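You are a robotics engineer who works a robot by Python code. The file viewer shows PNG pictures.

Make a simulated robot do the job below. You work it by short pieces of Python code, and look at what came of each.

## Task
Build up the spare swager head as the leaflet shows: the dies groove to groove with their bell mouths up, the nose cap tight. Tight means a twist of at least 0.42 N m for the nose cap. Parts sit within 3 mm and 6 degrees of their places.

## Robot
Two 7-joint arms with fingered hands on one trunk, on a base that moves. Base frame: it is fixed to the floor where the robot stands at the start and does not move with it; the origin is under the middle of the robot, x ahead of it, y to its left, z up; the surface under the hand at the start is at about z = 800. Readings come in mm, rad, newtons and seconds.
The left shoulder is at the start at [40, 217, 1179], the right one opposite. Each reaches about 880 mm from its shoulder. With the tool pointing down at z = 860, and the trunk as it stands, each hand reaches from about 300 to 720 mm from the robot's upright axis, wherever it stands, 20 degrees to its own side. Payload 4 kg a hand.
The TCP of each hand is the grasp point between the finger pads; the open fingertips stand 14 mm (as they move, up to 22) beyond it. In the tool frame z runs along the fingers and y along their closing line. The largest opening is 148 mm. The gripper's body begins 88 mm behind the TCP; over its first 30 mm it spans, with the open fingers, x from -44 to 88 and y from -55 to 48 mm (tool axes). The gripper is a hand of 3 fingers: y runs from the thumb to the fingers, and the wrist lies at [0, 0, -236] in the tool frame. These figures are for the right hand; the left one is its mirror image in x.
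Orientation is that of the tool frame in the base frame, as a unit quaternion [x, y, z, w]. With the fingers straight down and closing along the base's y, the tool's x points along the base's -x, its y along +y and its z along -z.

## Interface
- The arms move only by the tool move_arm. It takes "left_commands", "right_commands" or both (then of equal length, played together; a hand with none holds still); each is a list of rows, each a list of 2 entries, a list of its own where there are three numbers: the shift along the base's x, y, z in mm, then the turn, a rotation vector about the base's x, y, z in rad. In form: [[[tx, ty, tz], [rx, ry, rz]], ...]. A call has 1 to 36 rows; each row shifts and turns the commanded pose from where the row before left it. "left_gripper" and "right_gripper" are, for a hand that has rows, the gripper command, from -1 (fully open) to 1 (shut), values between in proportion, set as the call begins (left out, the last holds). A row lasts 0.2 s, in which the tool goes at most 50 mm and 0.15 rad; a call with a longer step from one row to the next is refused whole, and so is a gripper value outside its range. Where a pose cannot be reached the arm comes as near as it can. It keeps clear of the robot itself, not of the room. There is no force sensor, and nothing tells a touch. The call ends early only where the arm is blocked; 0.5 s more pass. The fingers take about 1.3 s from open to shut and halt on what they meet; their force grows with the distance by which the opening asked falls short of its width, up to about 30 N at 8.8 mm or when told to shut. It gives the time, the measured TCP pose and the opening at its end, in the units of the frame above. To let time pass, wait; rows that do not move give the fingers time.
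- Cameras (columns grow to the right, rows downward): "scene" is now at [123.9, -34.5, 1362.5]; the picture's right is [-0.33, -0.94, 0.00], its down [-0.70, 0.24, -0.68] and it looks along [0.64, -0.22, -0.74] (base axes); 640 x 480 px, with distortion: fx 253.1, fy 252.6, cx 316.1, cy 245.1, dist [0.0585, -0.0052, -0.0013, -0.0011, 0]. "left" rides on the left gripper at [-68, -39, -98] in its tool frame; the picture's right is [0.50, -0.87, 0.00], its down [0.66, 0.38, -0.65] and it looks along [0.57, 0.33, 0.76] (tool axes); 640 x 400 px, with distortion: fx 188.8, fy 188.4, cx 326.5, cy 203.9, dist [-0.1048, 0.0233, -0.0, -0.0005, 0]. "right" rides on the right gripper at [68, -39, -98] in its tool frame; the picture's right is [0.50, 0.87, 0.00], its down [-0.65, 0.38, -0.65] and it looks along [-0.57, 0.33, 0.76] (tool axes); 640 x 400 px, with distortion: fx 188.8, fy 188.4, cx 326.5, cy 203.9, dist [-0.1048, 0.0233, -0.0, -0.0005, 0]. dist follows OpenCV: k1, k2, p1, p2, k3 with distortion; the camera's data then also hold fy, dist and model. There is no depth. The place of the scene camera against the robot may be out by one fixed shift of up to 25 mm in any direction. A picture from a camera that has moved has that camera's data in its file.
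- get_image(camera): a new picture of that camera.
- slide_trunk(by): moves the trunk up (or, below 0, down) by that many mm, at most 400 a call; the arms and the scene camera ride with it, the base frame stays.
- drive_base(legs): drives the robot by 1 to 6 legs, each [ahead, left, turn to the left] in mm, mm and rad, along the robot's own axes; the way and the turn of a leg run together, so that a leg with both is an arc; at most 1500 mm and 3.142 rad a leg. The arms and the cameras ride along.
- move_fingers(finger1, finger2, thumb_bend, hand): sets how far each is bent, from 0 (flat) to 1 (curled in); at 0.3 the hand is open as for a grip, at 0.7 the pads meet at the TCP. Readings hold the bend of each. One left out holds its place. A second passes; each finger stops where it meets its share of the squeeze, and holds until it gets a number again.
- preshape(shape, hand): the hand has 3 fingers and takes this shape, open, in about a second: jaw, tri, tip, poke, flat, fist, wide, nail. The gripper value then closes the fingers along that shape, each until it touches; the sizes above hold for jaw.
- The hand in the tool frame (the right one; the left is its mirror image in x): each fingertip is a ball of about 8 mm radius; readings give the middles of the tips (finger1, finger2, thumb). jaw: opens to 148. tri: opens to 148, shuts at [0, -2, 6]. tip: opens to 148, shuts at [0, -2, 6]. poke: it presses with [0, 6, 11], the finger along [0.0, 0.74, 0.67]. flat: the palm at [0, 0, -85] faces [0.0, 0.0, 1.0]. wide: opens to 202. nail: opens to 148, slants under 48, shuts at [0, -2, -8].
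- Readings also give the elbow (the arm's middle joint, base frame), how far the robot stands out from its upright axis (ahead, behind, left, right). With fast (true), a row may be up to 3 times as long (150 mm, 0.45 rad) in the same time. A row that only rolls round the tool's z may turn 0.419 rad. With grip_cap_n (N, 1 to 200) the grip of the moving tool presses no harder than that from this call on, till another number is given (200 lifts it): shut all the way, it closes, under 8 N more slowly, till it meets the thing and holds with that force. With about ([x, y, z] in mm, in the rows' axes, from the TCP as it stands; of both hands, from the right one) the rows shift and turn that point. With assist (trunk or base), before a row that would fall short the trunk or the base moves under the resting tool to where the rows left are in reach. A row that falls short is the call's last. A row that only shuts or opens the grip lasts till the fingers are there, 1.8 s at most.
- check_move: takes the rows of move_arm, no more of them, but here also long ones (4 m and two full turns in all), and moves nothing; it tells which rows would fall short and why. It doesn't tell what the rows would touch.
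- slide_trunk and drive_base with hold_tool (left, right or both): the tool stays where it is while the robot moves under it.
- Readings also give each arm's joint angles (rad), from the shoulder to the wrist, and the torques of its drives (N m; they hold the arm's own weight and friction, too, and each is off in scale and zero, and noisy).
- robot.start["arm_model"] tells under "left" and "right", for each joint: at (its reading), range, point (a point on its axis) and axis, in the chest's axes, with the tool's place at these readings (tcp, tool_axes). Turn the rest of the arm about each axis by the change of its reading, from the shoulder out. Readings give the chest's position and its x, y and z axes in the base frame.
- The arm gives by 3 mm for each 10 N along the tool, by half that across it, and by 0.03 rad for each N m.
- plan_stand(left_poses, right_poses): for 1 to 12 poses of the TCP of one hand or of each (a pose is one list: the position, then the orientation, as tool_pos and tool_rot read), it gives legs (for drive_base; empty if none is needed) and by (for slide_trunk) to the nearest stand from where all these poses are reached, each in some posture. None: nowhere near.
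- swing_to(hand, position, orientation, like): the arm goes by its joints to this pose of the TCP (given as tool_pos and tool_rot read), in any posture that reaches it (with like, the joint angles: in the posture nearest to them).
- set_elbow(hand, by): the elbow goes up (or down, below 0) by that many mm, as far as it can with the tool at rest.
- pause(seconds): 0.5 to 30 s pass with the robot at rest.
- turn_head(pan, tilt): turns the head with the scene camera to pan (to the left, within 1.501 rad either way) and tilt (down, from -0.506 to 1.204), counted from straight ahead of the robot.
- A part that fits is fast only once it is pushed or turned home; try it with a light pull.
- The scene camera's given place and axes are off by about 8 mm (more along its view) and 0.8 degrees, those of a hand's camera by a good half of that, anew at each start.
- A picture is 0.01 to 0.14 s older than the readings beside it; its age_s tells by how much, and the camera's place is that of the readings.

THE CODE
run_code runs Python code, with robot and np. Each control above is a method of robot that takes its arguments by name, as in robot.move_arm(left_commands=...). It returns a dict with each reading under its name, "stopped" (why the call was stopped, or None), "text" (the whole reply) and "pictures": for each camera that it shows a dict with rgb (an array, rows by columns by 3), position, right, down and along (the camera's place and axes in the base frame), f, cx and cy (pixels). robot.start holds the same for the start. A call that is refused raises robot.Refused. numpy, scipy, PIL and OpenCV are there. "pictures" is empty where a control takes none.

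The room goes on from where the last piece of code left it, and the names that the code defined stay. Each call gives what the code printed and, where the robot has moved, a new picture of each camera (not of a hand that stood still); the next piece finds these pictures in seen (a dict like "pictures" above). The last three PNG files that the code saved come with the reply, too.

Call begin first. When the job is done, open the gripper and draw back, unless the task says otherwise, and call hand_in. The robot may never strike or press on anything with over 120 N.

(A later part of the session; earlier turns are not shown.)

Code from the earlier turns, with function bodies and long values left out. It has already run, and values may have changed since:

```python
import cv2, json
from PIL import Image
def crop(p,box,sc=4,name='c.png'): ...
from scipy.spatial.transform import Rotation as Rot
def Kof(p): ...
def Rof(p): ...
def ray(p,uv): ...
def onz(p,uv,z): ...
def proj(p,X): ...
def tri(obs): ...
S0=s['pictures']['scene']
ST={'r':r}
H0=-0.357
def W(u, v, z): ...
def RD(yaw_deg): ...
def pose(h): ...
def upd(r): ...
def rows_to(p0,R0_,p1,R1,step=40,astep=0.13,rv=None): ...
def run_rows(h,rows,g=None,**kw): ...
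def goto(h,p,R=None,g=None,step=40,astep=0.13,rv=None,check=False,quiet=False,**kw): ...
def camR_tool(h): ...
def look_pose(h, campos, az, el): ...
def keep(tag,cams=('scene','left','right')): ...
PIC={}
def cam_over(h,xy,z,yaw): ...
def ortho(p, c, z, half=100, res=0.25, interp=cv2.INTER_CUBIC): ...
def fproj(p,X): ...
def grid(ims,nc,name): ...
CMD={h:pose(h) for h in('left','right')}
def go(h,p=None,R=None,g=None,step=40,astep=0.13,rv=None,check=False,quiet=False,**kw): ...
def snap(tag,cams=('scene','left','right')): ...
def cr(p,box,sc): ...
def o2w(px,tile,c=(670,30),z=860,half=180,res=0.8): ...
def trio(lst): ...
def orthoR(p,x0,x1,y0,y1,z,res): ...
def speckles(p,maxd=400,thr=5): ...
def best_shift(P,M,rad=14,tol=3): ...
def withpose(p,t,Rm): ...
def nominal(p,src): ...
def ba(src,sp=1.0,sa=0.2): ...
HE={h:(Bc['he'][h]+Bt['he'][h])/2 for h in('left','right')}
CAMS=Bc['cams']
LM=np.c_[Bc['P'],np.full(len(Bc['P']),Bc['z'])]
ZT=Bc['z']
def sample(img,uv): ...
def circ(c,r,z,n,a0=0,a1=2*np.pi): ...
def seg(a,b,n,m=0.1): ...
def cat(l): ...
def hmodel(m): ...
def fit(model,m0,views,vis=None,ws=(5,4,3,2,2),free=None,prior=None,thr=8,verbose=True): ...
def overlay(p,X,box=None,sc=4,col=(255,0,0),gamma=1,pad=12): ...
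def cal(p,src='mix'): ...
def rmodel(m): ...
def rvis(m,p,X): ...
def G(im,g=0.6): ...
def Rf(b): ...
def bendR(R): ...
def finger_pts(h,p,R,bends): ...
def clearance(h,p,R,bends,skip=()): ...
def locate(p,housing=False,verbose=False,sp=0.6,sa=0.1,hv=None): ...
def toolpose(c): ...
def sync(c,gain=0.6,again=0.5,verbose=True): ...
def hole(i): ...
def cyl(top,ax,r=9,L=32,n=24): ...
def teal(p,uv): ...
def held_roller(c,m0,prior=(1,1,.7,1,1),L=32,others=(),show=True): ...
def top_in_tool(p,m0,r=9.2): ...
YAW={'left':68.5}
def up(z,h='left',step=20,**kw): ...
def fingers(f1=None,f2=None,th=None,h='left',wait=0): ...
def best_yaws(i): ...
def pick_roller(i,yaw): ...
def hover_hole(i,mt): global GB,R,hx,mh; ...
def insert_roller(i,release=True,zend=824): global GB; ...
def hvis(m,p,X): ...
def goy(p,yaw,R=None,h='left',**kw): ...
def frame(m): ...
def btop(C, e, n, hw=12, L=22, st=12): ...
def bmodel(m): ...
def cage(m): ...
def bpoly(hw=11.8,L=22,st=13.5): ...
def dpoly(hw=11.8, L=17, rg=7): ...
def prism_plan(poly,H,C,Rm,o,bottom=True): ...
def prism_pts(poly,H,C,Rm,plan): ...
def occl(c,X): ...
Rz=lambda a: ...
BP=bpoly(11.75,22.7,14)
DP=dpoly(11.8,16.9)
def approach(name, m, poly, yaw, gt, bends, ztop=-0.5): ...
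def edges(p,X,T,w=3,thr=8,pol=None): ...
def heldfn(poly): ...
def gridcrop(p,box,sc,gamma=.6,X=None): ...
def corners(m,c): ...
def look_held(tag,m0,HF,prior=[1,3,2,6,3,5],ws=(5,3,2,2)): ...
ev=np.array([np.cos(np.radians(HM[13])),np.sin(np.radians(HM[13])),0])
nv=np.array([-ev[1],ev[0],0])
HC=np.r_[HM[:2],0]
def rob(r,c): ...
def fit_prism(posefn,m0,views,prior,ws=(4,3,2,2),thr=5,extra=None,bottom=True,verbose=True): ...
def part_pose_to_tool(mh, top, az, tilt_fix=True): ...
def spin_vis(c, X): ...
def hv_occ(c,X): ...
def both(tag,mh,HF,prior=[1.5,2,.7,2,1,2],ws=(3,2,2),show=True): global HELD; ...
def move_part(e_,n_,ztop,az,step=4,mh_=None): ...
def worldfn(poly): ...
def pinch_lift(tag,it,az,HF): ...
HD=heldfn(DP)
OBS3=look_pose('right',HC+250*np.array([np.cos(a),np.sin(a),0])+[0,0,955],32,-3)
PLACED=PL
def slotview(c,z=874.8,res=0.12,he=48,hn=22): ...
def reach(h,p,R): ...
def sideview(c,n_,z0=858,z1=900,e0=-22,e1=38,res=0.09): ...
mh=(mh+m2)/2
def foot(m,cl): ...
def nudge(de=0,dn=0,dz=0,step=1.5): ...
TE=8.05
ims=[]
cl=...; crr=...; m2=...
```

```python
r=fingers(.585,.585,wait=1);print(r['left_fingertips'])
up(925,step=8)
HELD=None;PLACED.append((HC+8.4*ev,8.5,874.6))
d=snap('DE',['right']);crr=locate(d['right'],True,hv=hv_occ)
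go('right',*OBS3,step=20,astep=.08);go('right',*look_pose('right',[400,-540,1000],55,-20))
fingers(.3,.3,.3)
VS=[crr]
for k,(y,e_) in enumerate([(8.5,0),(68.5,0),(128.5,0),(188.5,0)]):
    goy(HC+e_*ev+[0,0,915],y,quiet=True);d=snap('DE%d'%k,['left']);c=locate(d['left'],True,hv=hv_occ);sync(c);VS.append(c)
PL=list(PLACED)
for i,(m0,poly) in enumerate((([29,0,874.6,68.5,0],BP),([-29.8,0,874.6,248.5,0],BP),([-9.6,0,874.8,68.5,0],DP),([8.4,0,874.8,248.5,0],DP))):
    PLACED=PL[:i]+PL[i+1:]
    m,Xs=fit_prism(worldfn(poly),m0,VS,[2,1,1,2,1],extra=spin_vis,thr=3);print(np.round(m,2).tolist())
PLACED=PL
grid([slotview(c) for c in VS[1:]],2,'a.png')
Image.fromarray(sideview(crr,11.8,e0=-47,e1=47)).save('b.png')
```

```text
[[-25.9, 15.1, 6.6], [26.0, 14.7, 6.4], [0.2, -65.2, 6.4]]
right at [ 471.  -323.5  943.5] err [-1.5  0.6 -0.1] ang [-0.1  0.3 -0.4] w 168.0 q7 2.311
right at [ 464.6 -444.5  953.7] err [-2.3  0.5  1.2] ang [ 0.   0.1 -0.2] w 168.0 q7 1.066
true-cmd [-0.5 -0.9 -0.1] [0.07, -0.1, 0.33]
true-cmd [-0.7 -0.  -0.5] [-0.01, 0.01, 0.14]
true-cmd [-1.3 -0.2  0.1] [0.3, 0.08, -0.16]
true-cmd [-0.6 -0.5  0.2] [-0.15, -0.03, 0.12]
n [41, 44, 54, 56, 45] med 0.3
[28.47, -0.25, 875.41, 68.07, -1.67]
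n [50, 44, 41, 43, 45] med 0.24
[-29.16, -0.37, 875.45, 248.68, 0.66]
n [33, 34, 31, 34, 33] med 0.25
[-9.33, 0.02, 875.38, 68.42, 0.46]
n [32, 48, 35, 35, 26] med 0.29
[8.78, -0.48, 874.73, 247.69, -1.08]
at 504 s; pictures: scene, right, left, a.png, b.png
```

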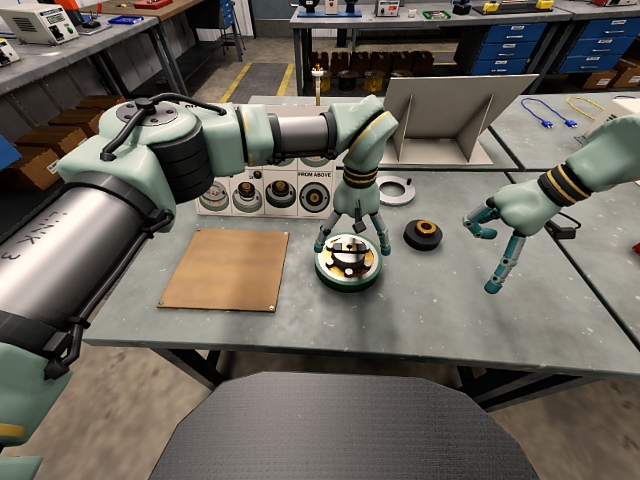

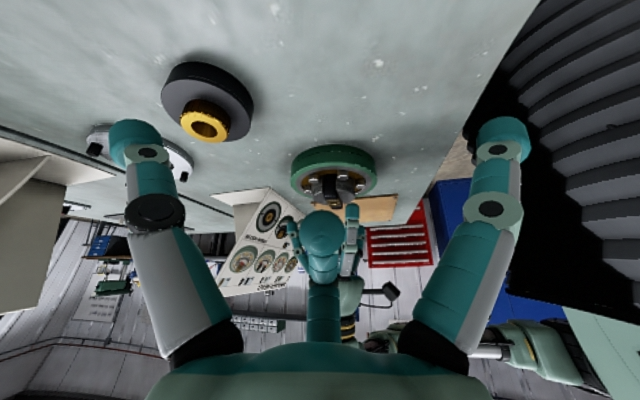

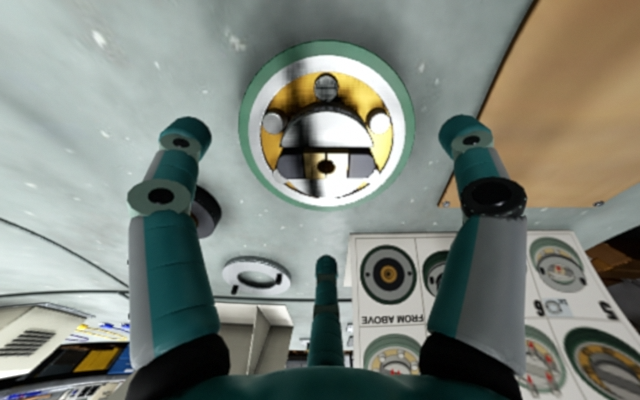

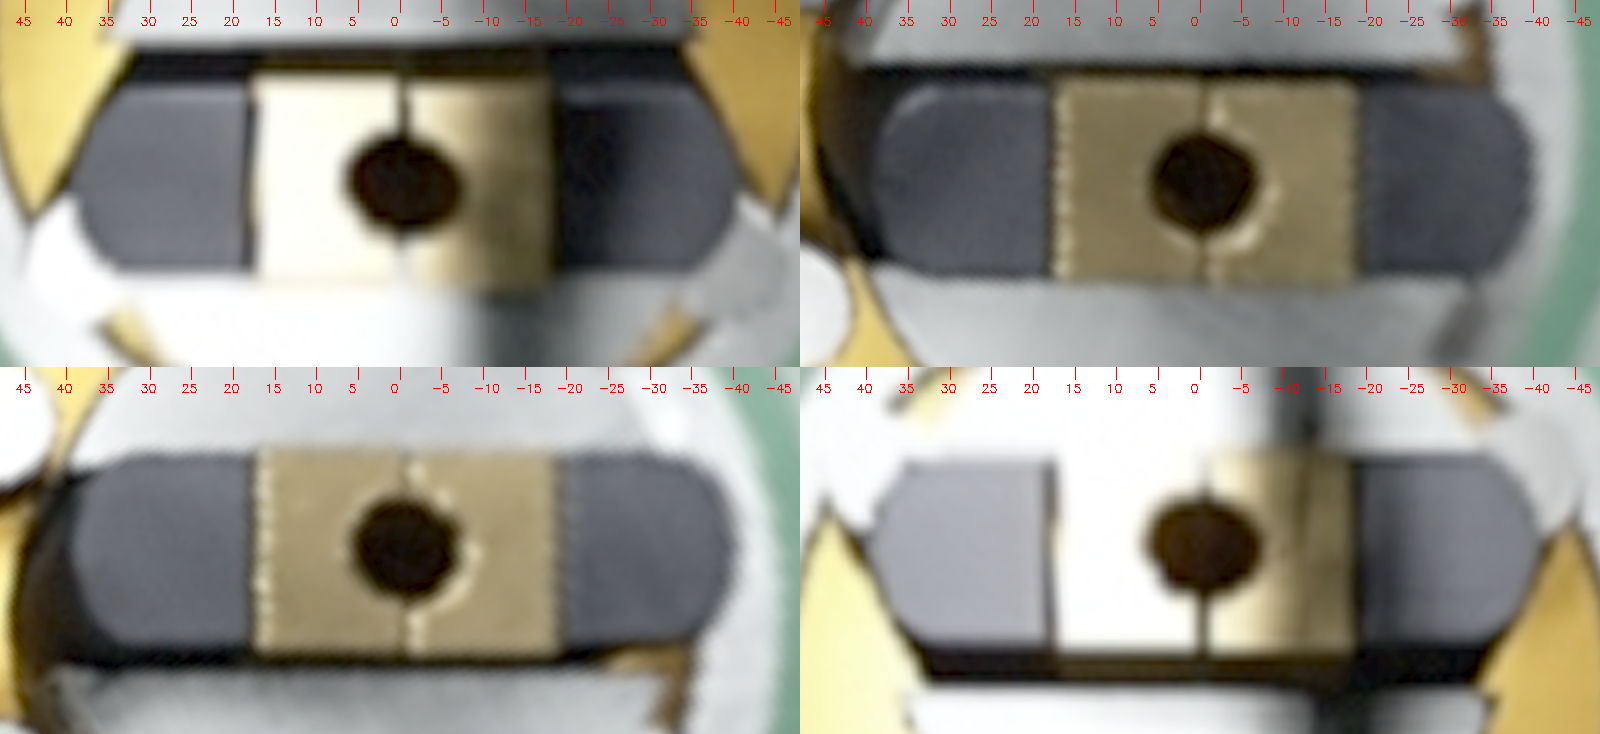

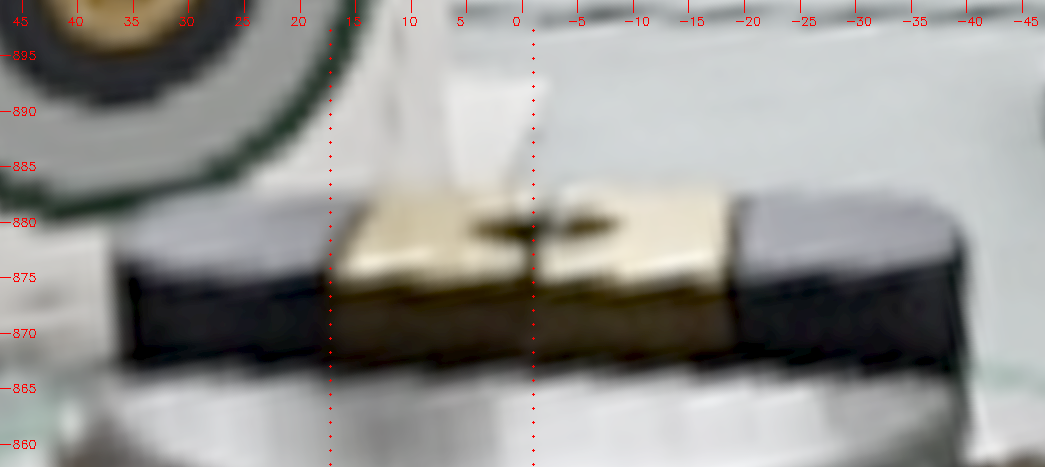

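```python
def calc(p):
    h=p['cam'];t,R=nominal(p,'cam');return withpose(p,t+R@HE[h][:3],R@Rot.from_rotvec(np.radians(HE[h][3:])).as_matrix())
L1=calc(PIC['leaf1']['right']);L2=calc(PIC['leaf2']['right']);L3=calc(PIC['leaf3']['right'])
# grid crossings seen in both pictures
pts=[((265.7,184.5),(293.5,106)),((322.5,189.5),(387,117.5)),((371,193.5),(462,126.5)),((209,179.5),(192,98))]
P=np.array([tri([(L1,a),(L2,b)])[0] for a,b in pts]);print(P)
BR=onz(L1,(196.5,89),ZT+1);BL=onz(L1,(430,133),ZT+1);print(BR,BL)
ex=(BR-BL)/np.linalg.norm(BR-BL);up_=P.mean(0)-BL;up_-=ex*(up_@ex);up_/=np.linalg.norm(up_);print(ex,up_)
def rect(c,res=0.36):
    xs=np.arange(-10,450,res);ys=np.arange(320,-10,-res)
    X=BL+xs[None,:,None]*ex+ys[:,None,None]*up_
    uv=fproj(c,X.reshape(-1,3)).reshape(len(ys),len(xs),2).astype(np.float32)
    return G(cv2.remap(c['rgb'],uv[...,0],uv[...,1],cv2.INTER_CUBIC),.7)
Image.fromarray(rect(L2)).save('a.png');Image.fromarray(rect(L1)).save('b.png')
```

```text
[[ 852.2 -205.9  923.2]
 [ 890.6 -110.5  923.3]
 [ 919.5  -17.7  925.3]
 [ 809.  -286.8  928.5]]
[ 750.2 -285.8  802.8] [902.2 111.8 802.8]
[-0.4 -0.9  0. ] [ 0.4 -0.2  0.9]
at 504 s; pictures: a.png, b.png
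```

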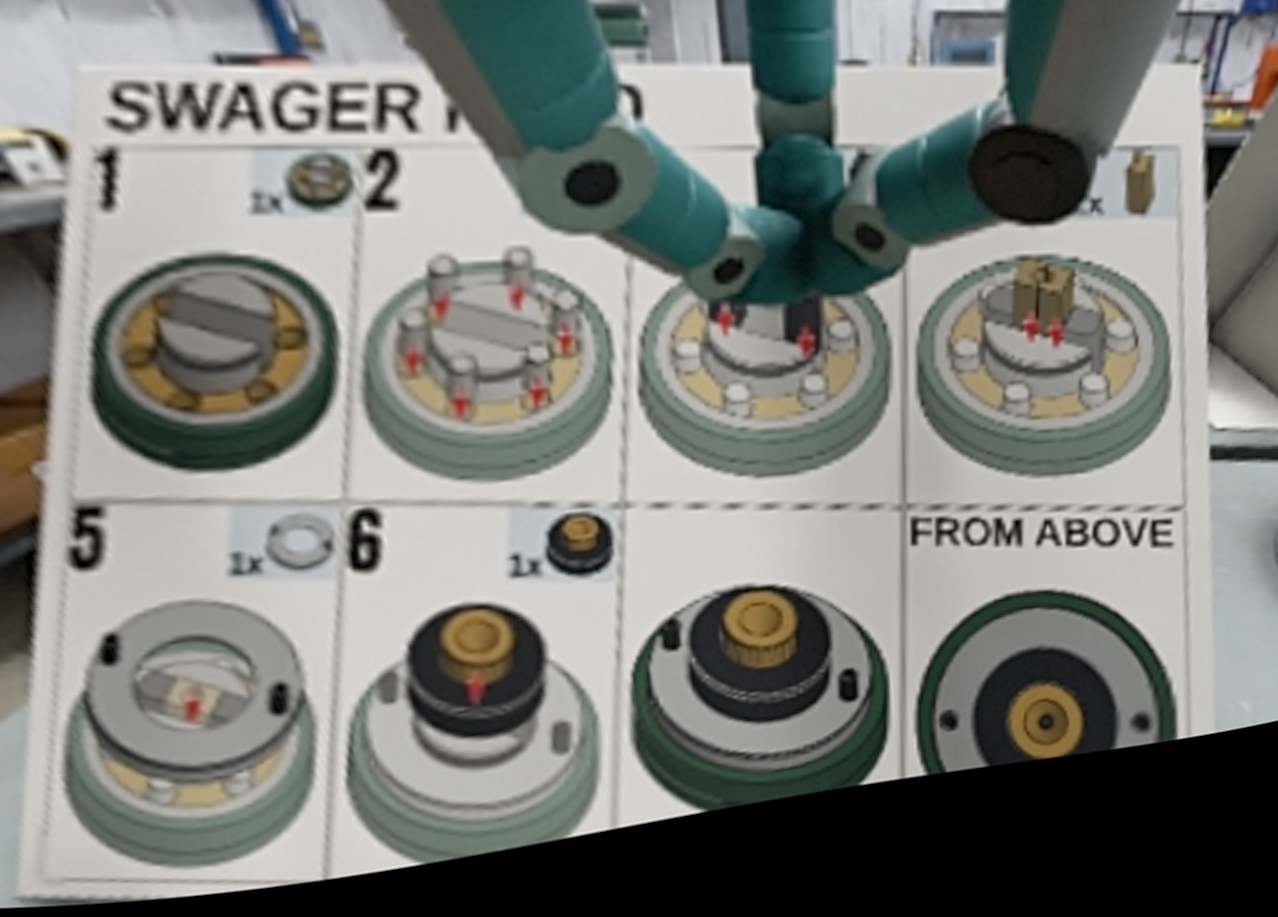

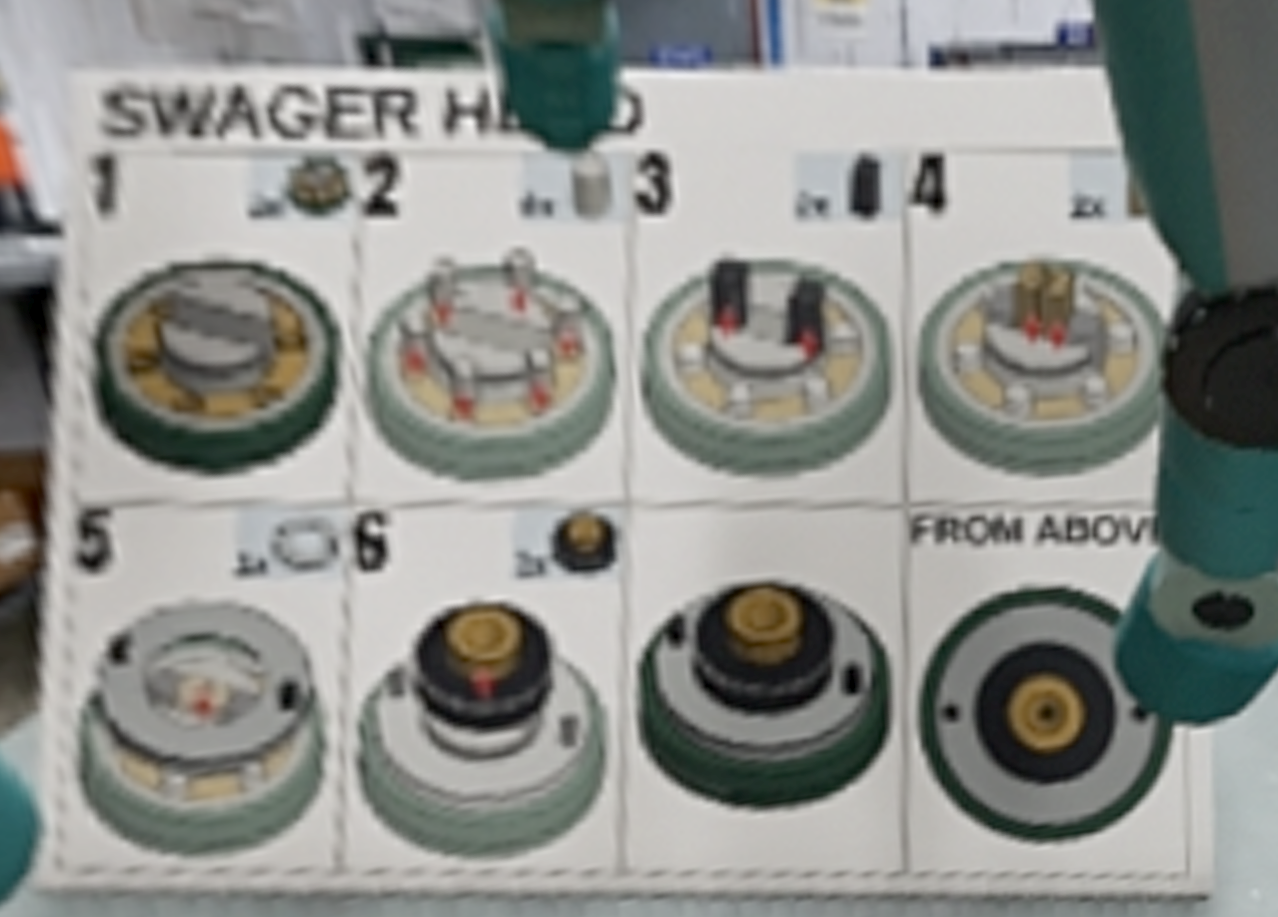

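```python
def uvr(P): d=np.array(P)[:2]-[86,-33];return np.round([d[0]*np.cos(H0)+d[1]*np.sin(H0),-d[0]*np.sin(H0)+d[1]*np.cos(H0)])
for uv in[(222,387),(440,393),(468,394)]:print(uv,uvr(onz(S0,uv,0)))
print('edge',uvr(onz(S0,(102,314),802)),uvr(onz(S0,(610,327),802)))
crop(G(S0['rgb'],.5),(120,290,620,440),2.6,'b.png')
grid([ortho(CAMS[k],(660,-490),812,170,0.6) for k in('rc3','rc4','rc5')],3,'a.png')
print(ST['r']['stands out'],ST['r']['trunk travel left (down, up)'])
```

```text
(222, 387) [359. 462.]
(440, 393) [ 357. -563.]
(468, 394) [ 359. -689.]
edge [321. 514.] [ 316. -633.]
[631.0, 276.0, 278.0, 596.0] [-352.0, 154.0]
at 504 s; pictures: b.png, a.png
```

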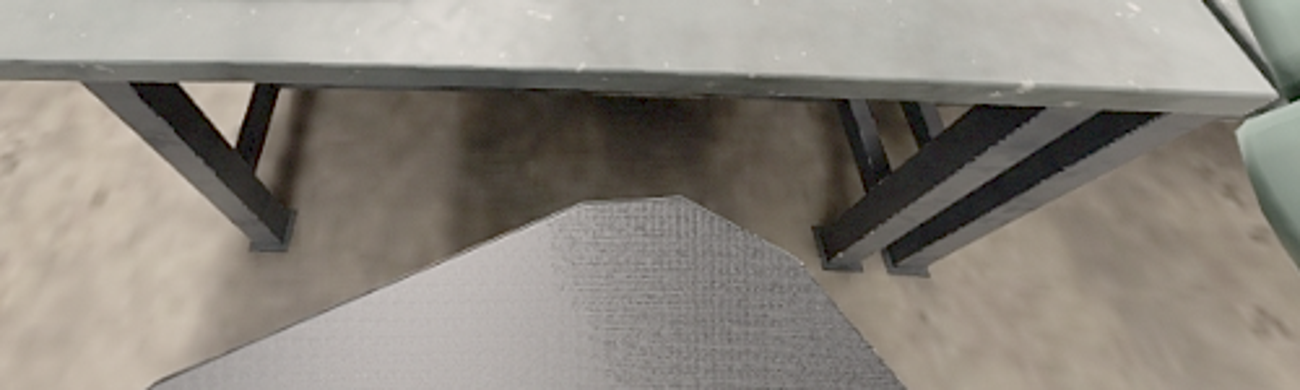

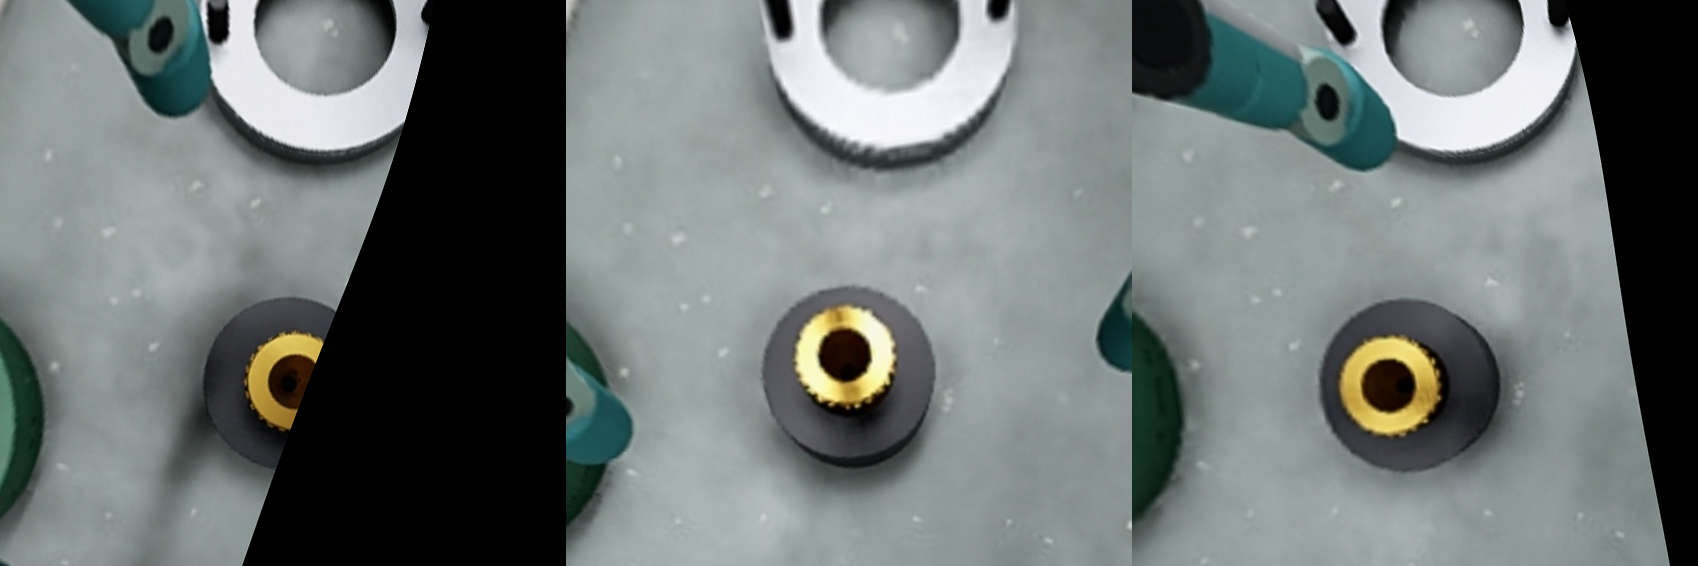

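```python
up(1000)
goy(W(380,330,1050),120,quiet=True)
YAW['right']=20
go('right',W(400,-330,1030),RD(20))
upd(robot.preshape(shape='jaw',hand='right'))
print(ST['r']['stands out'])
r=upd(robot.drive_base(legs=[[80,-60,0],[0,0,0.85]]));print(r['text'])
r=upd(robot.turn_head(pan=-0.95,tilt=0.85))
r=upd(robot.pause(seconds=1))
CMD={h:pose(h) for h in('left','right')}
YAW={h:YAW[h]+np.degrees(0.85) for h in YAW}
```

```text
right at [ 342.  -481.7 1031.8] err [-3.5  0.3  1.8] ang [ 0.1 -0.1 -0.1] w 168.0 q7 1.147
[464.0, 276.0, 610.0, 608.0]
STOPPED: stopped in leg 2: the robot was blocked (the scanner: something stands in the base's way); the commanded pose is now the measured one
t: 517.2
left_tool_pos: [501.1, 234.9, 1050.0]
left_tool_rot: [0.95, -0.312, 0.0, -0.001]
left_gripper_width: 127.2
left_shape: fingers
left_bend: [0.3, 0.3, 0.31]
left_fingertips: [[-70.7, 41.3, 7.0], [71.4, 40.9, 6.4], [0.1, -82.1, 5.6]]
left_joint angles: [2.11, 1.152, -1.864, 2.133, -1.944, 1.995, 1.176]
left_joint torques: [11.23, -5.58, 5.24, 0.82, -0.21, -0.08, 0.04]
left_elbow: [305.5, 432.1, 1264.3]
right_tool_pos: [555.5, -422.5, 1033.0]
right_tool_rot: [-0.373, 0.928, 0.001, 0.0]
right_gripper_width: 146.9
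right_shape: jaw
right_bend: [0.3, 0.3, 0.31]
right_fingertips: [[71.8, 40.9, 6.1], [-71.6, 41.1, 6.6], [0.3, -82.3, 5.7]]
right_joint angles: [2.0, 1.141, -1.805, 2.089, -1.991, 1.981, 1.147]
right_joint torques: [15.43, -4.85, 9.65, -0.88, 0.0, -0.03, 0.0]
right_elbow: [376.8, -639.9, 1251.5]
trunk travel left (down, up): [-351.0, 155.0]
robot x, y, heading: [140.4, -118.8, 0.057]
stands out: [462.0, 276.0, 610.0, 608.0]
chest position: [143.6, -117.1, 1179.3]
chest axes: [[0.9983, 0.0589, -0.0025], [-0.0589, 0.9983, -0.0001], [0.0025, 0.0003, 1.0]]
head pan, tilt: [0.051, 0.852]
stopped in leg 2: the robot was blocked (the scanner: something stands in the base's way); the commanded pose is now the measured one
at 520 s; pictures: scene, right, left
```

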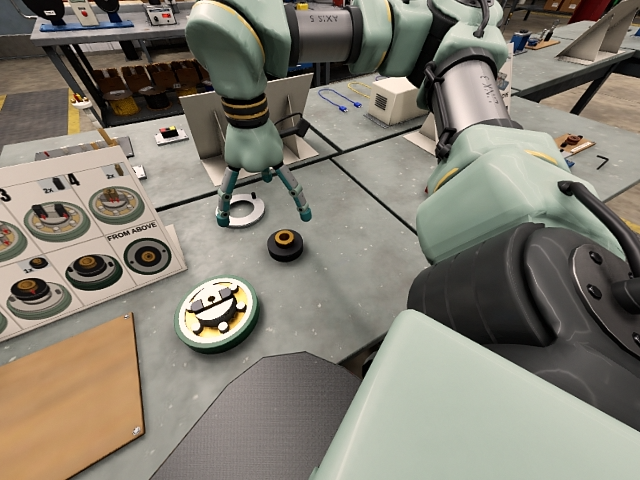

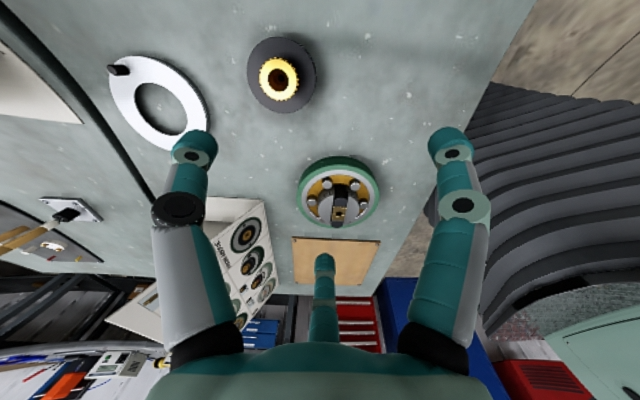

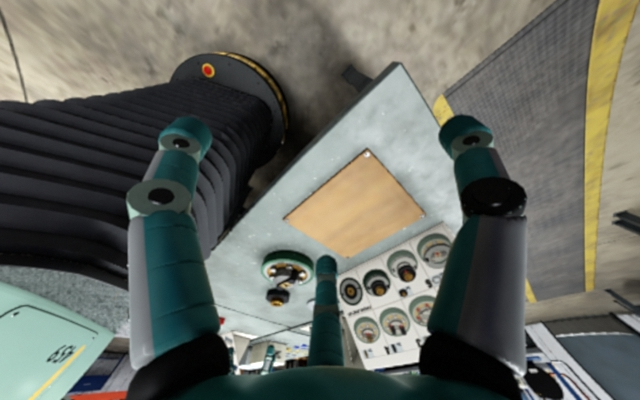

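```python
YAW={h:YAW[h]-np.degrees(0.85-0.414) for h in YAW};print(YAW)
d=snap('st2')
cl=cal(d['left']);crr=cal(d['right'])
rp=np.array([140.4,-118.8])
print('cabinet corner',onz(PIC['a0']['left'],(235,237),0),np.linalg.norm(onz(PIC['a0']['left'],(235,237),0)[:2]-rp))
print('red chest',onz(PIC['a0']['left'],(208,235),0))
def rr(P):
    d=np.array(P)[:2]-rp;c,s_=np.cos(.057),np.sin(.057);return np.round([c*d[0]+s_*d[1],-s_*d[0]+c*d[1]])
def box_pts(a,b,z):
    c,s_=np.cos(.057),np.sin(.057);P=[]
    for x,y in[(a,t) for t in np.linspace(-b,b,15)]+[(t,b) for t in np.linspace(-a,a,15)]+[(t,-b) for t in np.linspace(-a,a,15)]:P.append([rp[0]+c*x-s_*y,rp[1]+s_*x+c*y,z])
    return np.array(P)
X=np.vstack([box_pts(150,150,802),box_pts(150,150,400)])
grid([overlay(cl,X,(0,0,400,300),2,gamma=.5),overlay(crr,X,(240,0,640,300),2,gamma=.5)],2,'a.png')
```

```text
{'left': np.float64(143.72045271841608), 'right': np.float64(43.720452718416084)}
cabinet corner [ 420.9 1879.3    0. ] 2017.6765123332493
red chest [ 655.5 2042.1    0. ]
at 520 s; pictures: a.png
```

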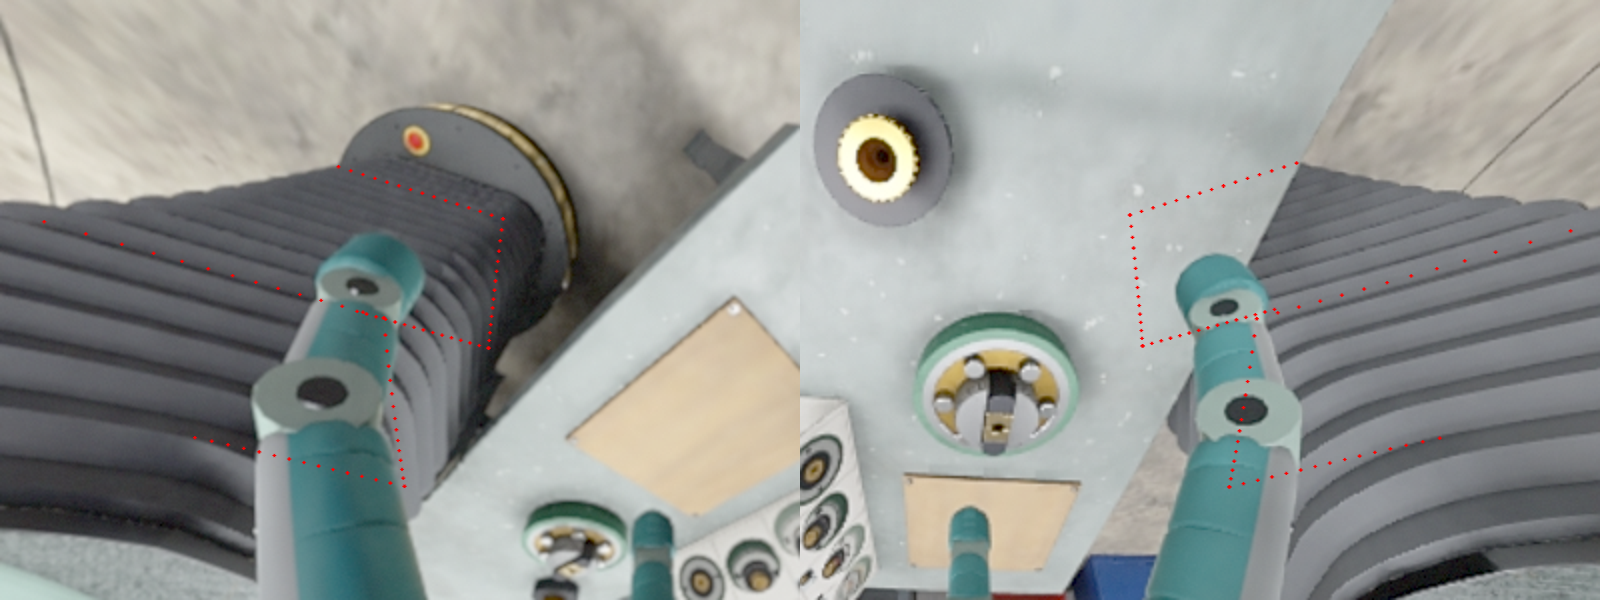

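```python
h0=ST['r']['robot x, y, heading'][2]
r=upd(robot.drive_base(legs=[[-32,14,0],[0,0,0.72]]))
r=upd(robot.turn_head(pan=-1.25,tilt=0.85))
r=upd(robot.pause(seconds=1));print(r['robot x, y, heading'],r['right_tool_pos'],r['left_tool_pos'])
CMD={h:pose(h) for h in('left','right')}
YAW={h:YAW[h]+np.degrees(r['robot x, y, heading'][2]-h0) for h in YAW};print(YAW)
```

```text
[108.5, -104.6, 0.771] [623.6, -66.0, 1031.3] [151.7, 397.3, 1049.9]
{'left': np.float64(184.62963929075687), 'right': np.float64(84.62963929075687)}
at 525 s; pictures: scene, right, left
```

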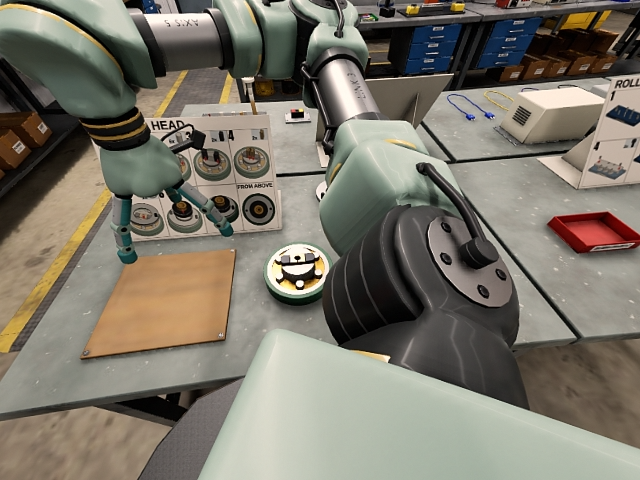

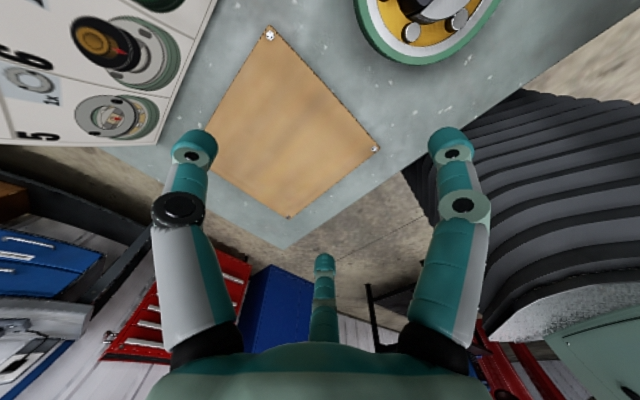

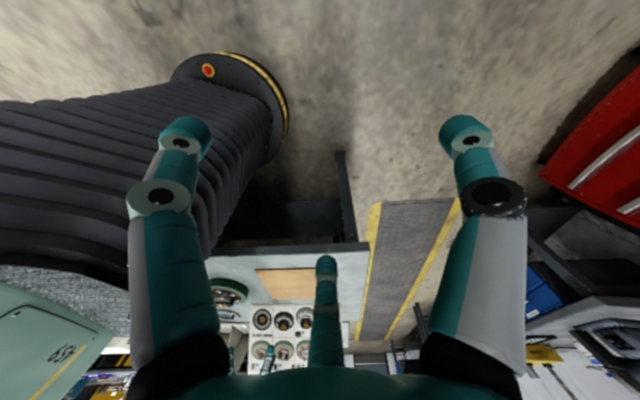

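```python
def goR(p,yaw,**kw): return goy(p,yaw,h='right',**kw)
goR((590,-280,990),60)
d=snap('s3a',['right']);q=cal(d['right']);W_,uv=speckles(q,thr=3.5);print(best_shift(W_[:,:2],LM[:,:2]),len(W_))
c=locate(d['right'],True,True,hv=hv_occ,sp=3,sa=.3)
goR((700,-430,960),40)
d=snap('s3b',['right']);c=locate(d['right'],False,True,sp=3,sa=.3)
go('right',(812,-513,930),check=True)
```

```text
right at [ 590.7 -280.   991.3] err [0.7 0.  1.3] ang [0.1 0.1 0.2] w 146.9 q7 0.96
(np.float64(24.95909170567263), array([0.7, 0.5])) 38
loc right nsp 26 [1.0, 0.08, -0.43, 0.07, 0.04, -0.06]
right at [ 699.3 -430.9  960.1] err [-0.7 -0.9  0.1] ang [ 0.  -0.1 -0. ] w 146.9 q7 0.661
loc right nsp 18 [0.75, 1.61, -0.18, -0.18, 0.03, -0.01]
every row is in reach
right fingertips at the last pose, as now bent (base frame): [[731.0, -528.0, 924.0], [840.0, -437.0, 925.0], [865.0, -577.0, 924.0]]
at 529 s; pictures: scene, right
```

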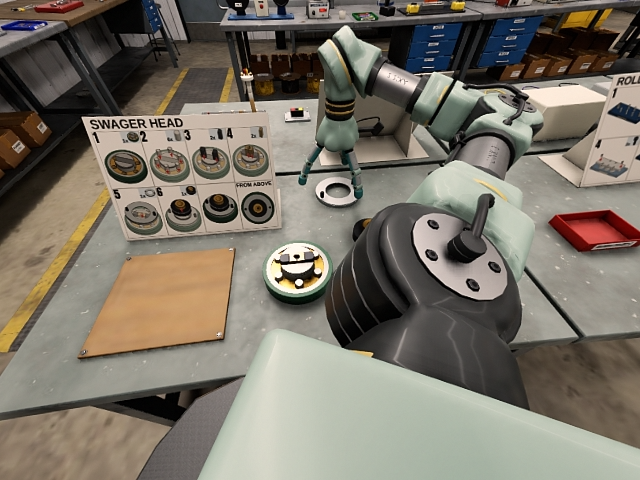

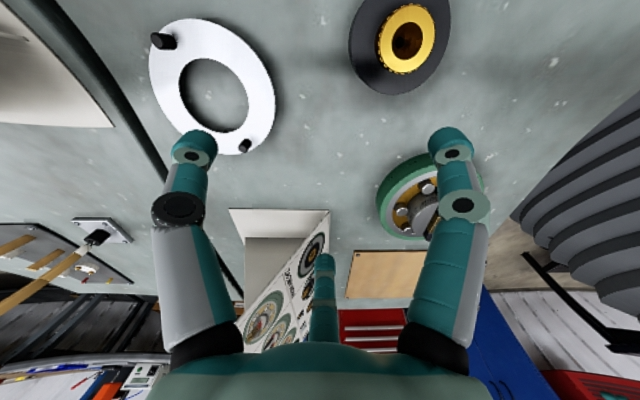

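```python
sync(c)
A=PIC['a0']['scene'];Sn=snap('s3c',['scene'])['scene']
Image.fromarray(np.hstack([gridcrop(A,(360,60,560,210),4,1),gridcrop(Sn,(280,55,480,205),4,1)])).save('a.png')
for uv in[(376,164),(497,162)]:print(onz(PIC['chk1']['scene'],uv,802),uvr(onz(PIC['chk1']['scene'],uv,802)))
print(onz(c,(113,126),802),uvr(onz(c,(113,126),802)))
```

```text
true-cmd [ 0.9  1.2 -1.6] [-0.14, -0.06, -0.06]
[ 985.1 -561.4  802. ] [1027. -181.]
[ 848.2 -995.6  802. ] [1051. -636.]
[ 984.9 -546.2  802. ] [1022. -167.]
at 529 s; pictures: a.png
```

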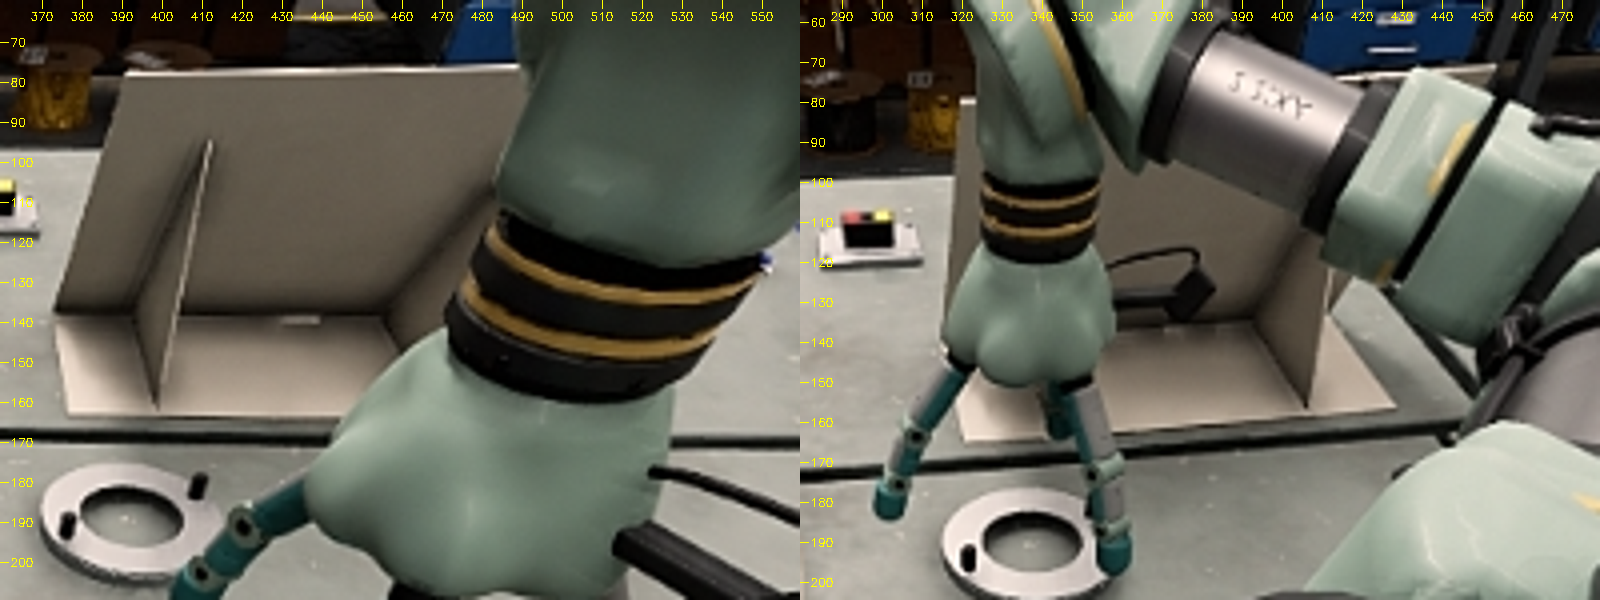

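```python
CV=[c]
for k,(p,y) in enumerate([((812,-513,900),40),((812,-513,900),110),((812,-513,900),180),((812,-513,900),-30),((760,-480,880),-60)]):
    goR(p,y);d=snap('cv%d'%k,['right']);c=locate(d['right'],False,True,sp=1);sync(c);CV.append(c)
grid([ortho(c,(815,-515),812,100,0.4) for c in CV],3,'a.png')
crop(CV[-1],(170,60,490,260),4,'b.png')
```

```text
right at [ 808.9 -515.7  900.3] err [-3.1 -2.7  0.3] ang [ 0.2  0.2 -0. ] w 146.9 q7 0.367
loc right nsp 8 [1.34, 0.78, -0.3, 0.04, -0.16, 0.09]
true-cmd [-1.4 -1.5 -0.3] [0.19, 0.06, 0.08]
right at [ 813.  -512.7  900.9] err [1.  0.3 0.9] ang [ 0.  -0.2  0.4] w 146.9 q7 -0.833
loc right nsp 9 [0.76, 0.32, -0.35, -0.01, -0.02, 0.0]
true-cmd [1.9 0.3 0. ] [-0.01, -0.19, 0.35]
right at [ 811.9 -513.7  900.7] err [-0.1 -0.7  0.7] ang [-0.2  0.2 -0.1] w 146.9 q7 -2.039
loc right nsp 7 [0.19, 0.9, -0.11, 0.01, -0.05, 0.04]
true-cmd [1.1 0.6 0.4] [-0.19, 0.12, -0.08]
right at [ 811.9 -513.1  901.8] err [-0.1 -0.1  1.8] ang [-0.   0.4 -0.1] w 146.9 q7 1.606
loc right nsp 3 [1.17, -0.34, -0.78, -0.03, -0.03, 0.05]
true-cmd [1.1 0.4 0.1] [0.05, 0.32, -0.11]
right at [ 759.2 -479.1  879.8] err [-0.8  0.9 -0.2] ang [ 0.1 -0.2  0.1] w 146.9 q7 2.436
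loc right nsp 5 [0.32, -0.46, -0.75, -0.04, 0.0, 0.01]
true-cmd [-0.3  1.2 -0.7] [0.16, -0.22, 0.01]
at 544 s; pictures: scene, right, a.png, b.png
```

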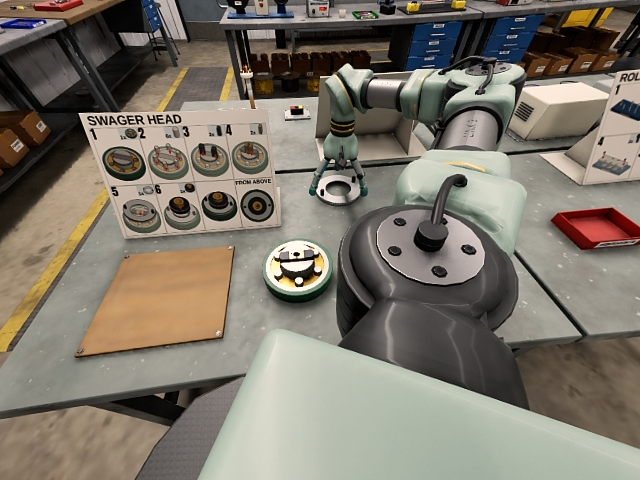

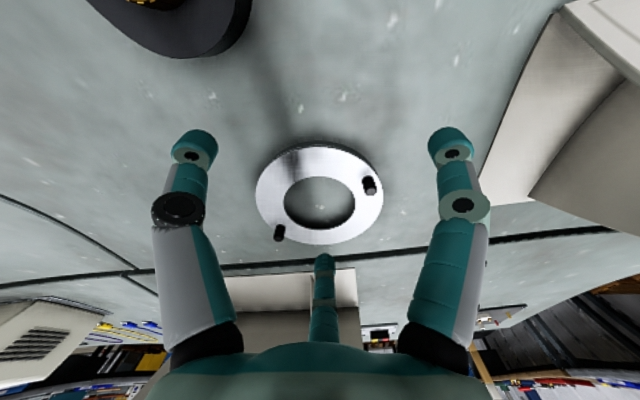

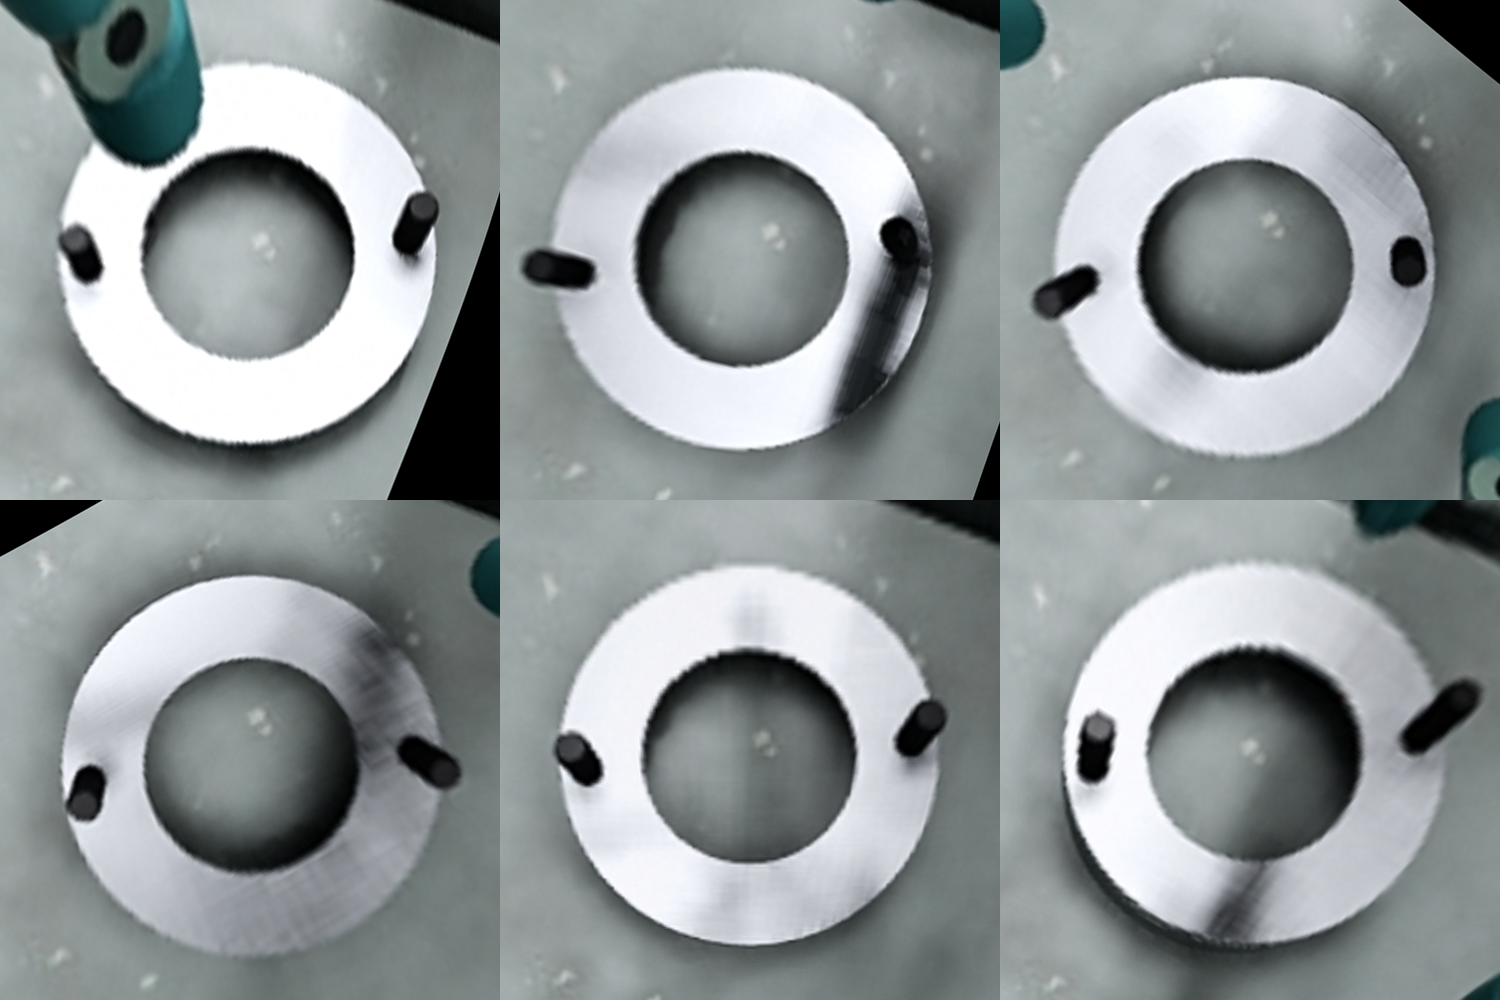

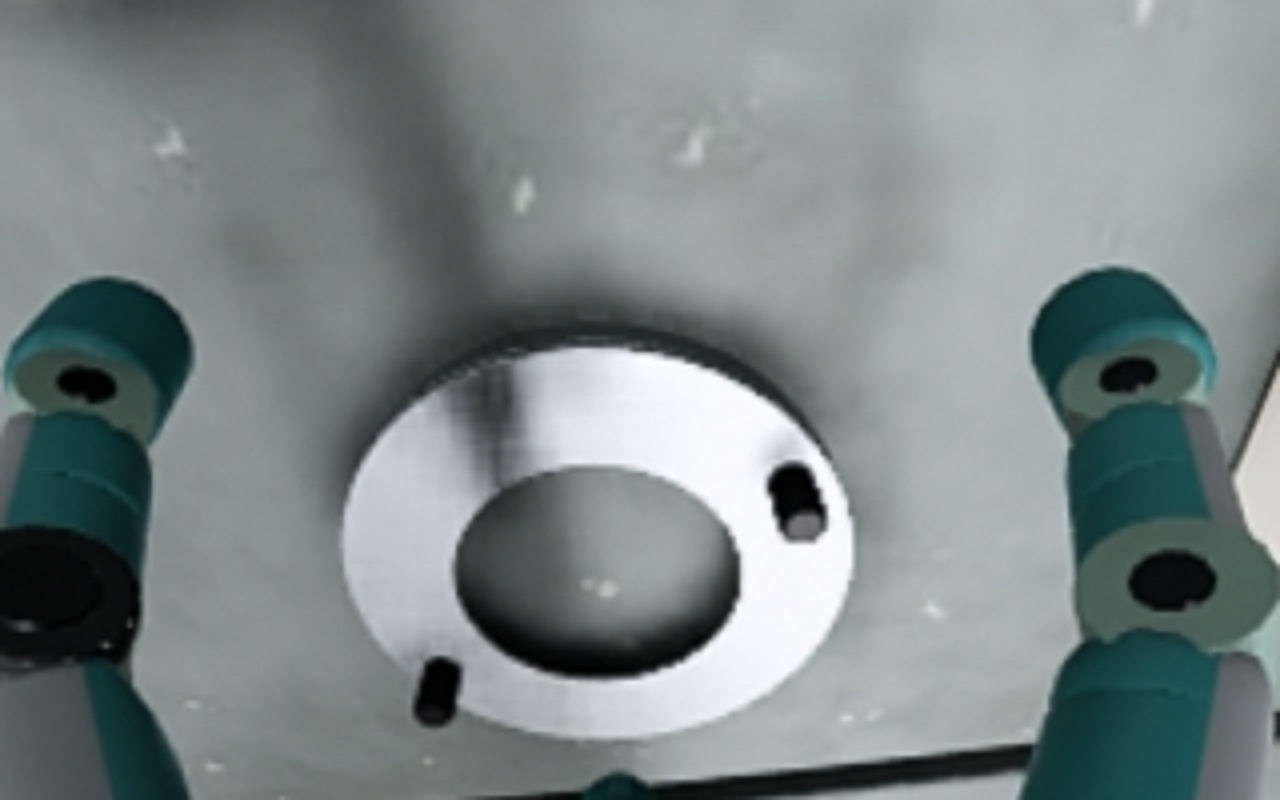

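```python
def covmodel(m):
    cx,cy,z,Ro,Ri,Rp,a,zp,rp=m;a=np.radians(a);e=np.array([np.cos(a),np.sin(a)])
    return cat([circ((cx,cy),Ro,z,72),circ((cx,cy),Ri,z,48),circ(m[:2]+Rp*e,rp,zp,12),circ(m[:2]-Rp*e,rp,zp,12)])
def cvis(m,p,X): return ~occl(p,X)
COV=fit(covmodel,[811,-513.5,816,73.5,41.5,62,95,838,5.5],CV,cvis,ws=(5,4,3,2,2));print(np.round(COV,2).tolist())
grid([overlay(c,covmodel(COV)[0],sc=500) for c in CV],3,'a.png')
sv=[cal(PIC[k]['right']) for k in('fg1','leaf1','rh6')]
X=np.vstack([circ(COV,COV[3],COV[2],72)[0],circ(COV,COV[3],802,72)[0]])
grid([overlay(c,X,sc=520,gamma=.7,pad=4)[::-1,::-1] for c in sv[:2]+[CAMS['rc4']]],3,'b.png')
```

```text
n 840 med 0.25
[810.36, -514.3, 816.82, 73.81, 41.86, 63.03, 95.09, 836.82, 5.24]
Traceback (most recent call last):
  File "code92", line 8, in <module>
    sv=[cal(PIC[k]['right']) for k in('fg1','leaf1','rh6')]
        ~~~^^^^^^^^^^^^^^^^^
  File "code23", line 4, in cal
    t1,R1=nominal(p,'cam');t2,R2=nominal(p,'tool')
                                 ~~~~~~~^^^^^^^^^^
  File "code20", line 19, in nominal
    if src=='tool': t,R=p[h+'_pos'],p[h+'_rot']
                        ~^^^^^^^^^^
KeyError: 'right_pos'
at 544 s; pictures: a.png
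```

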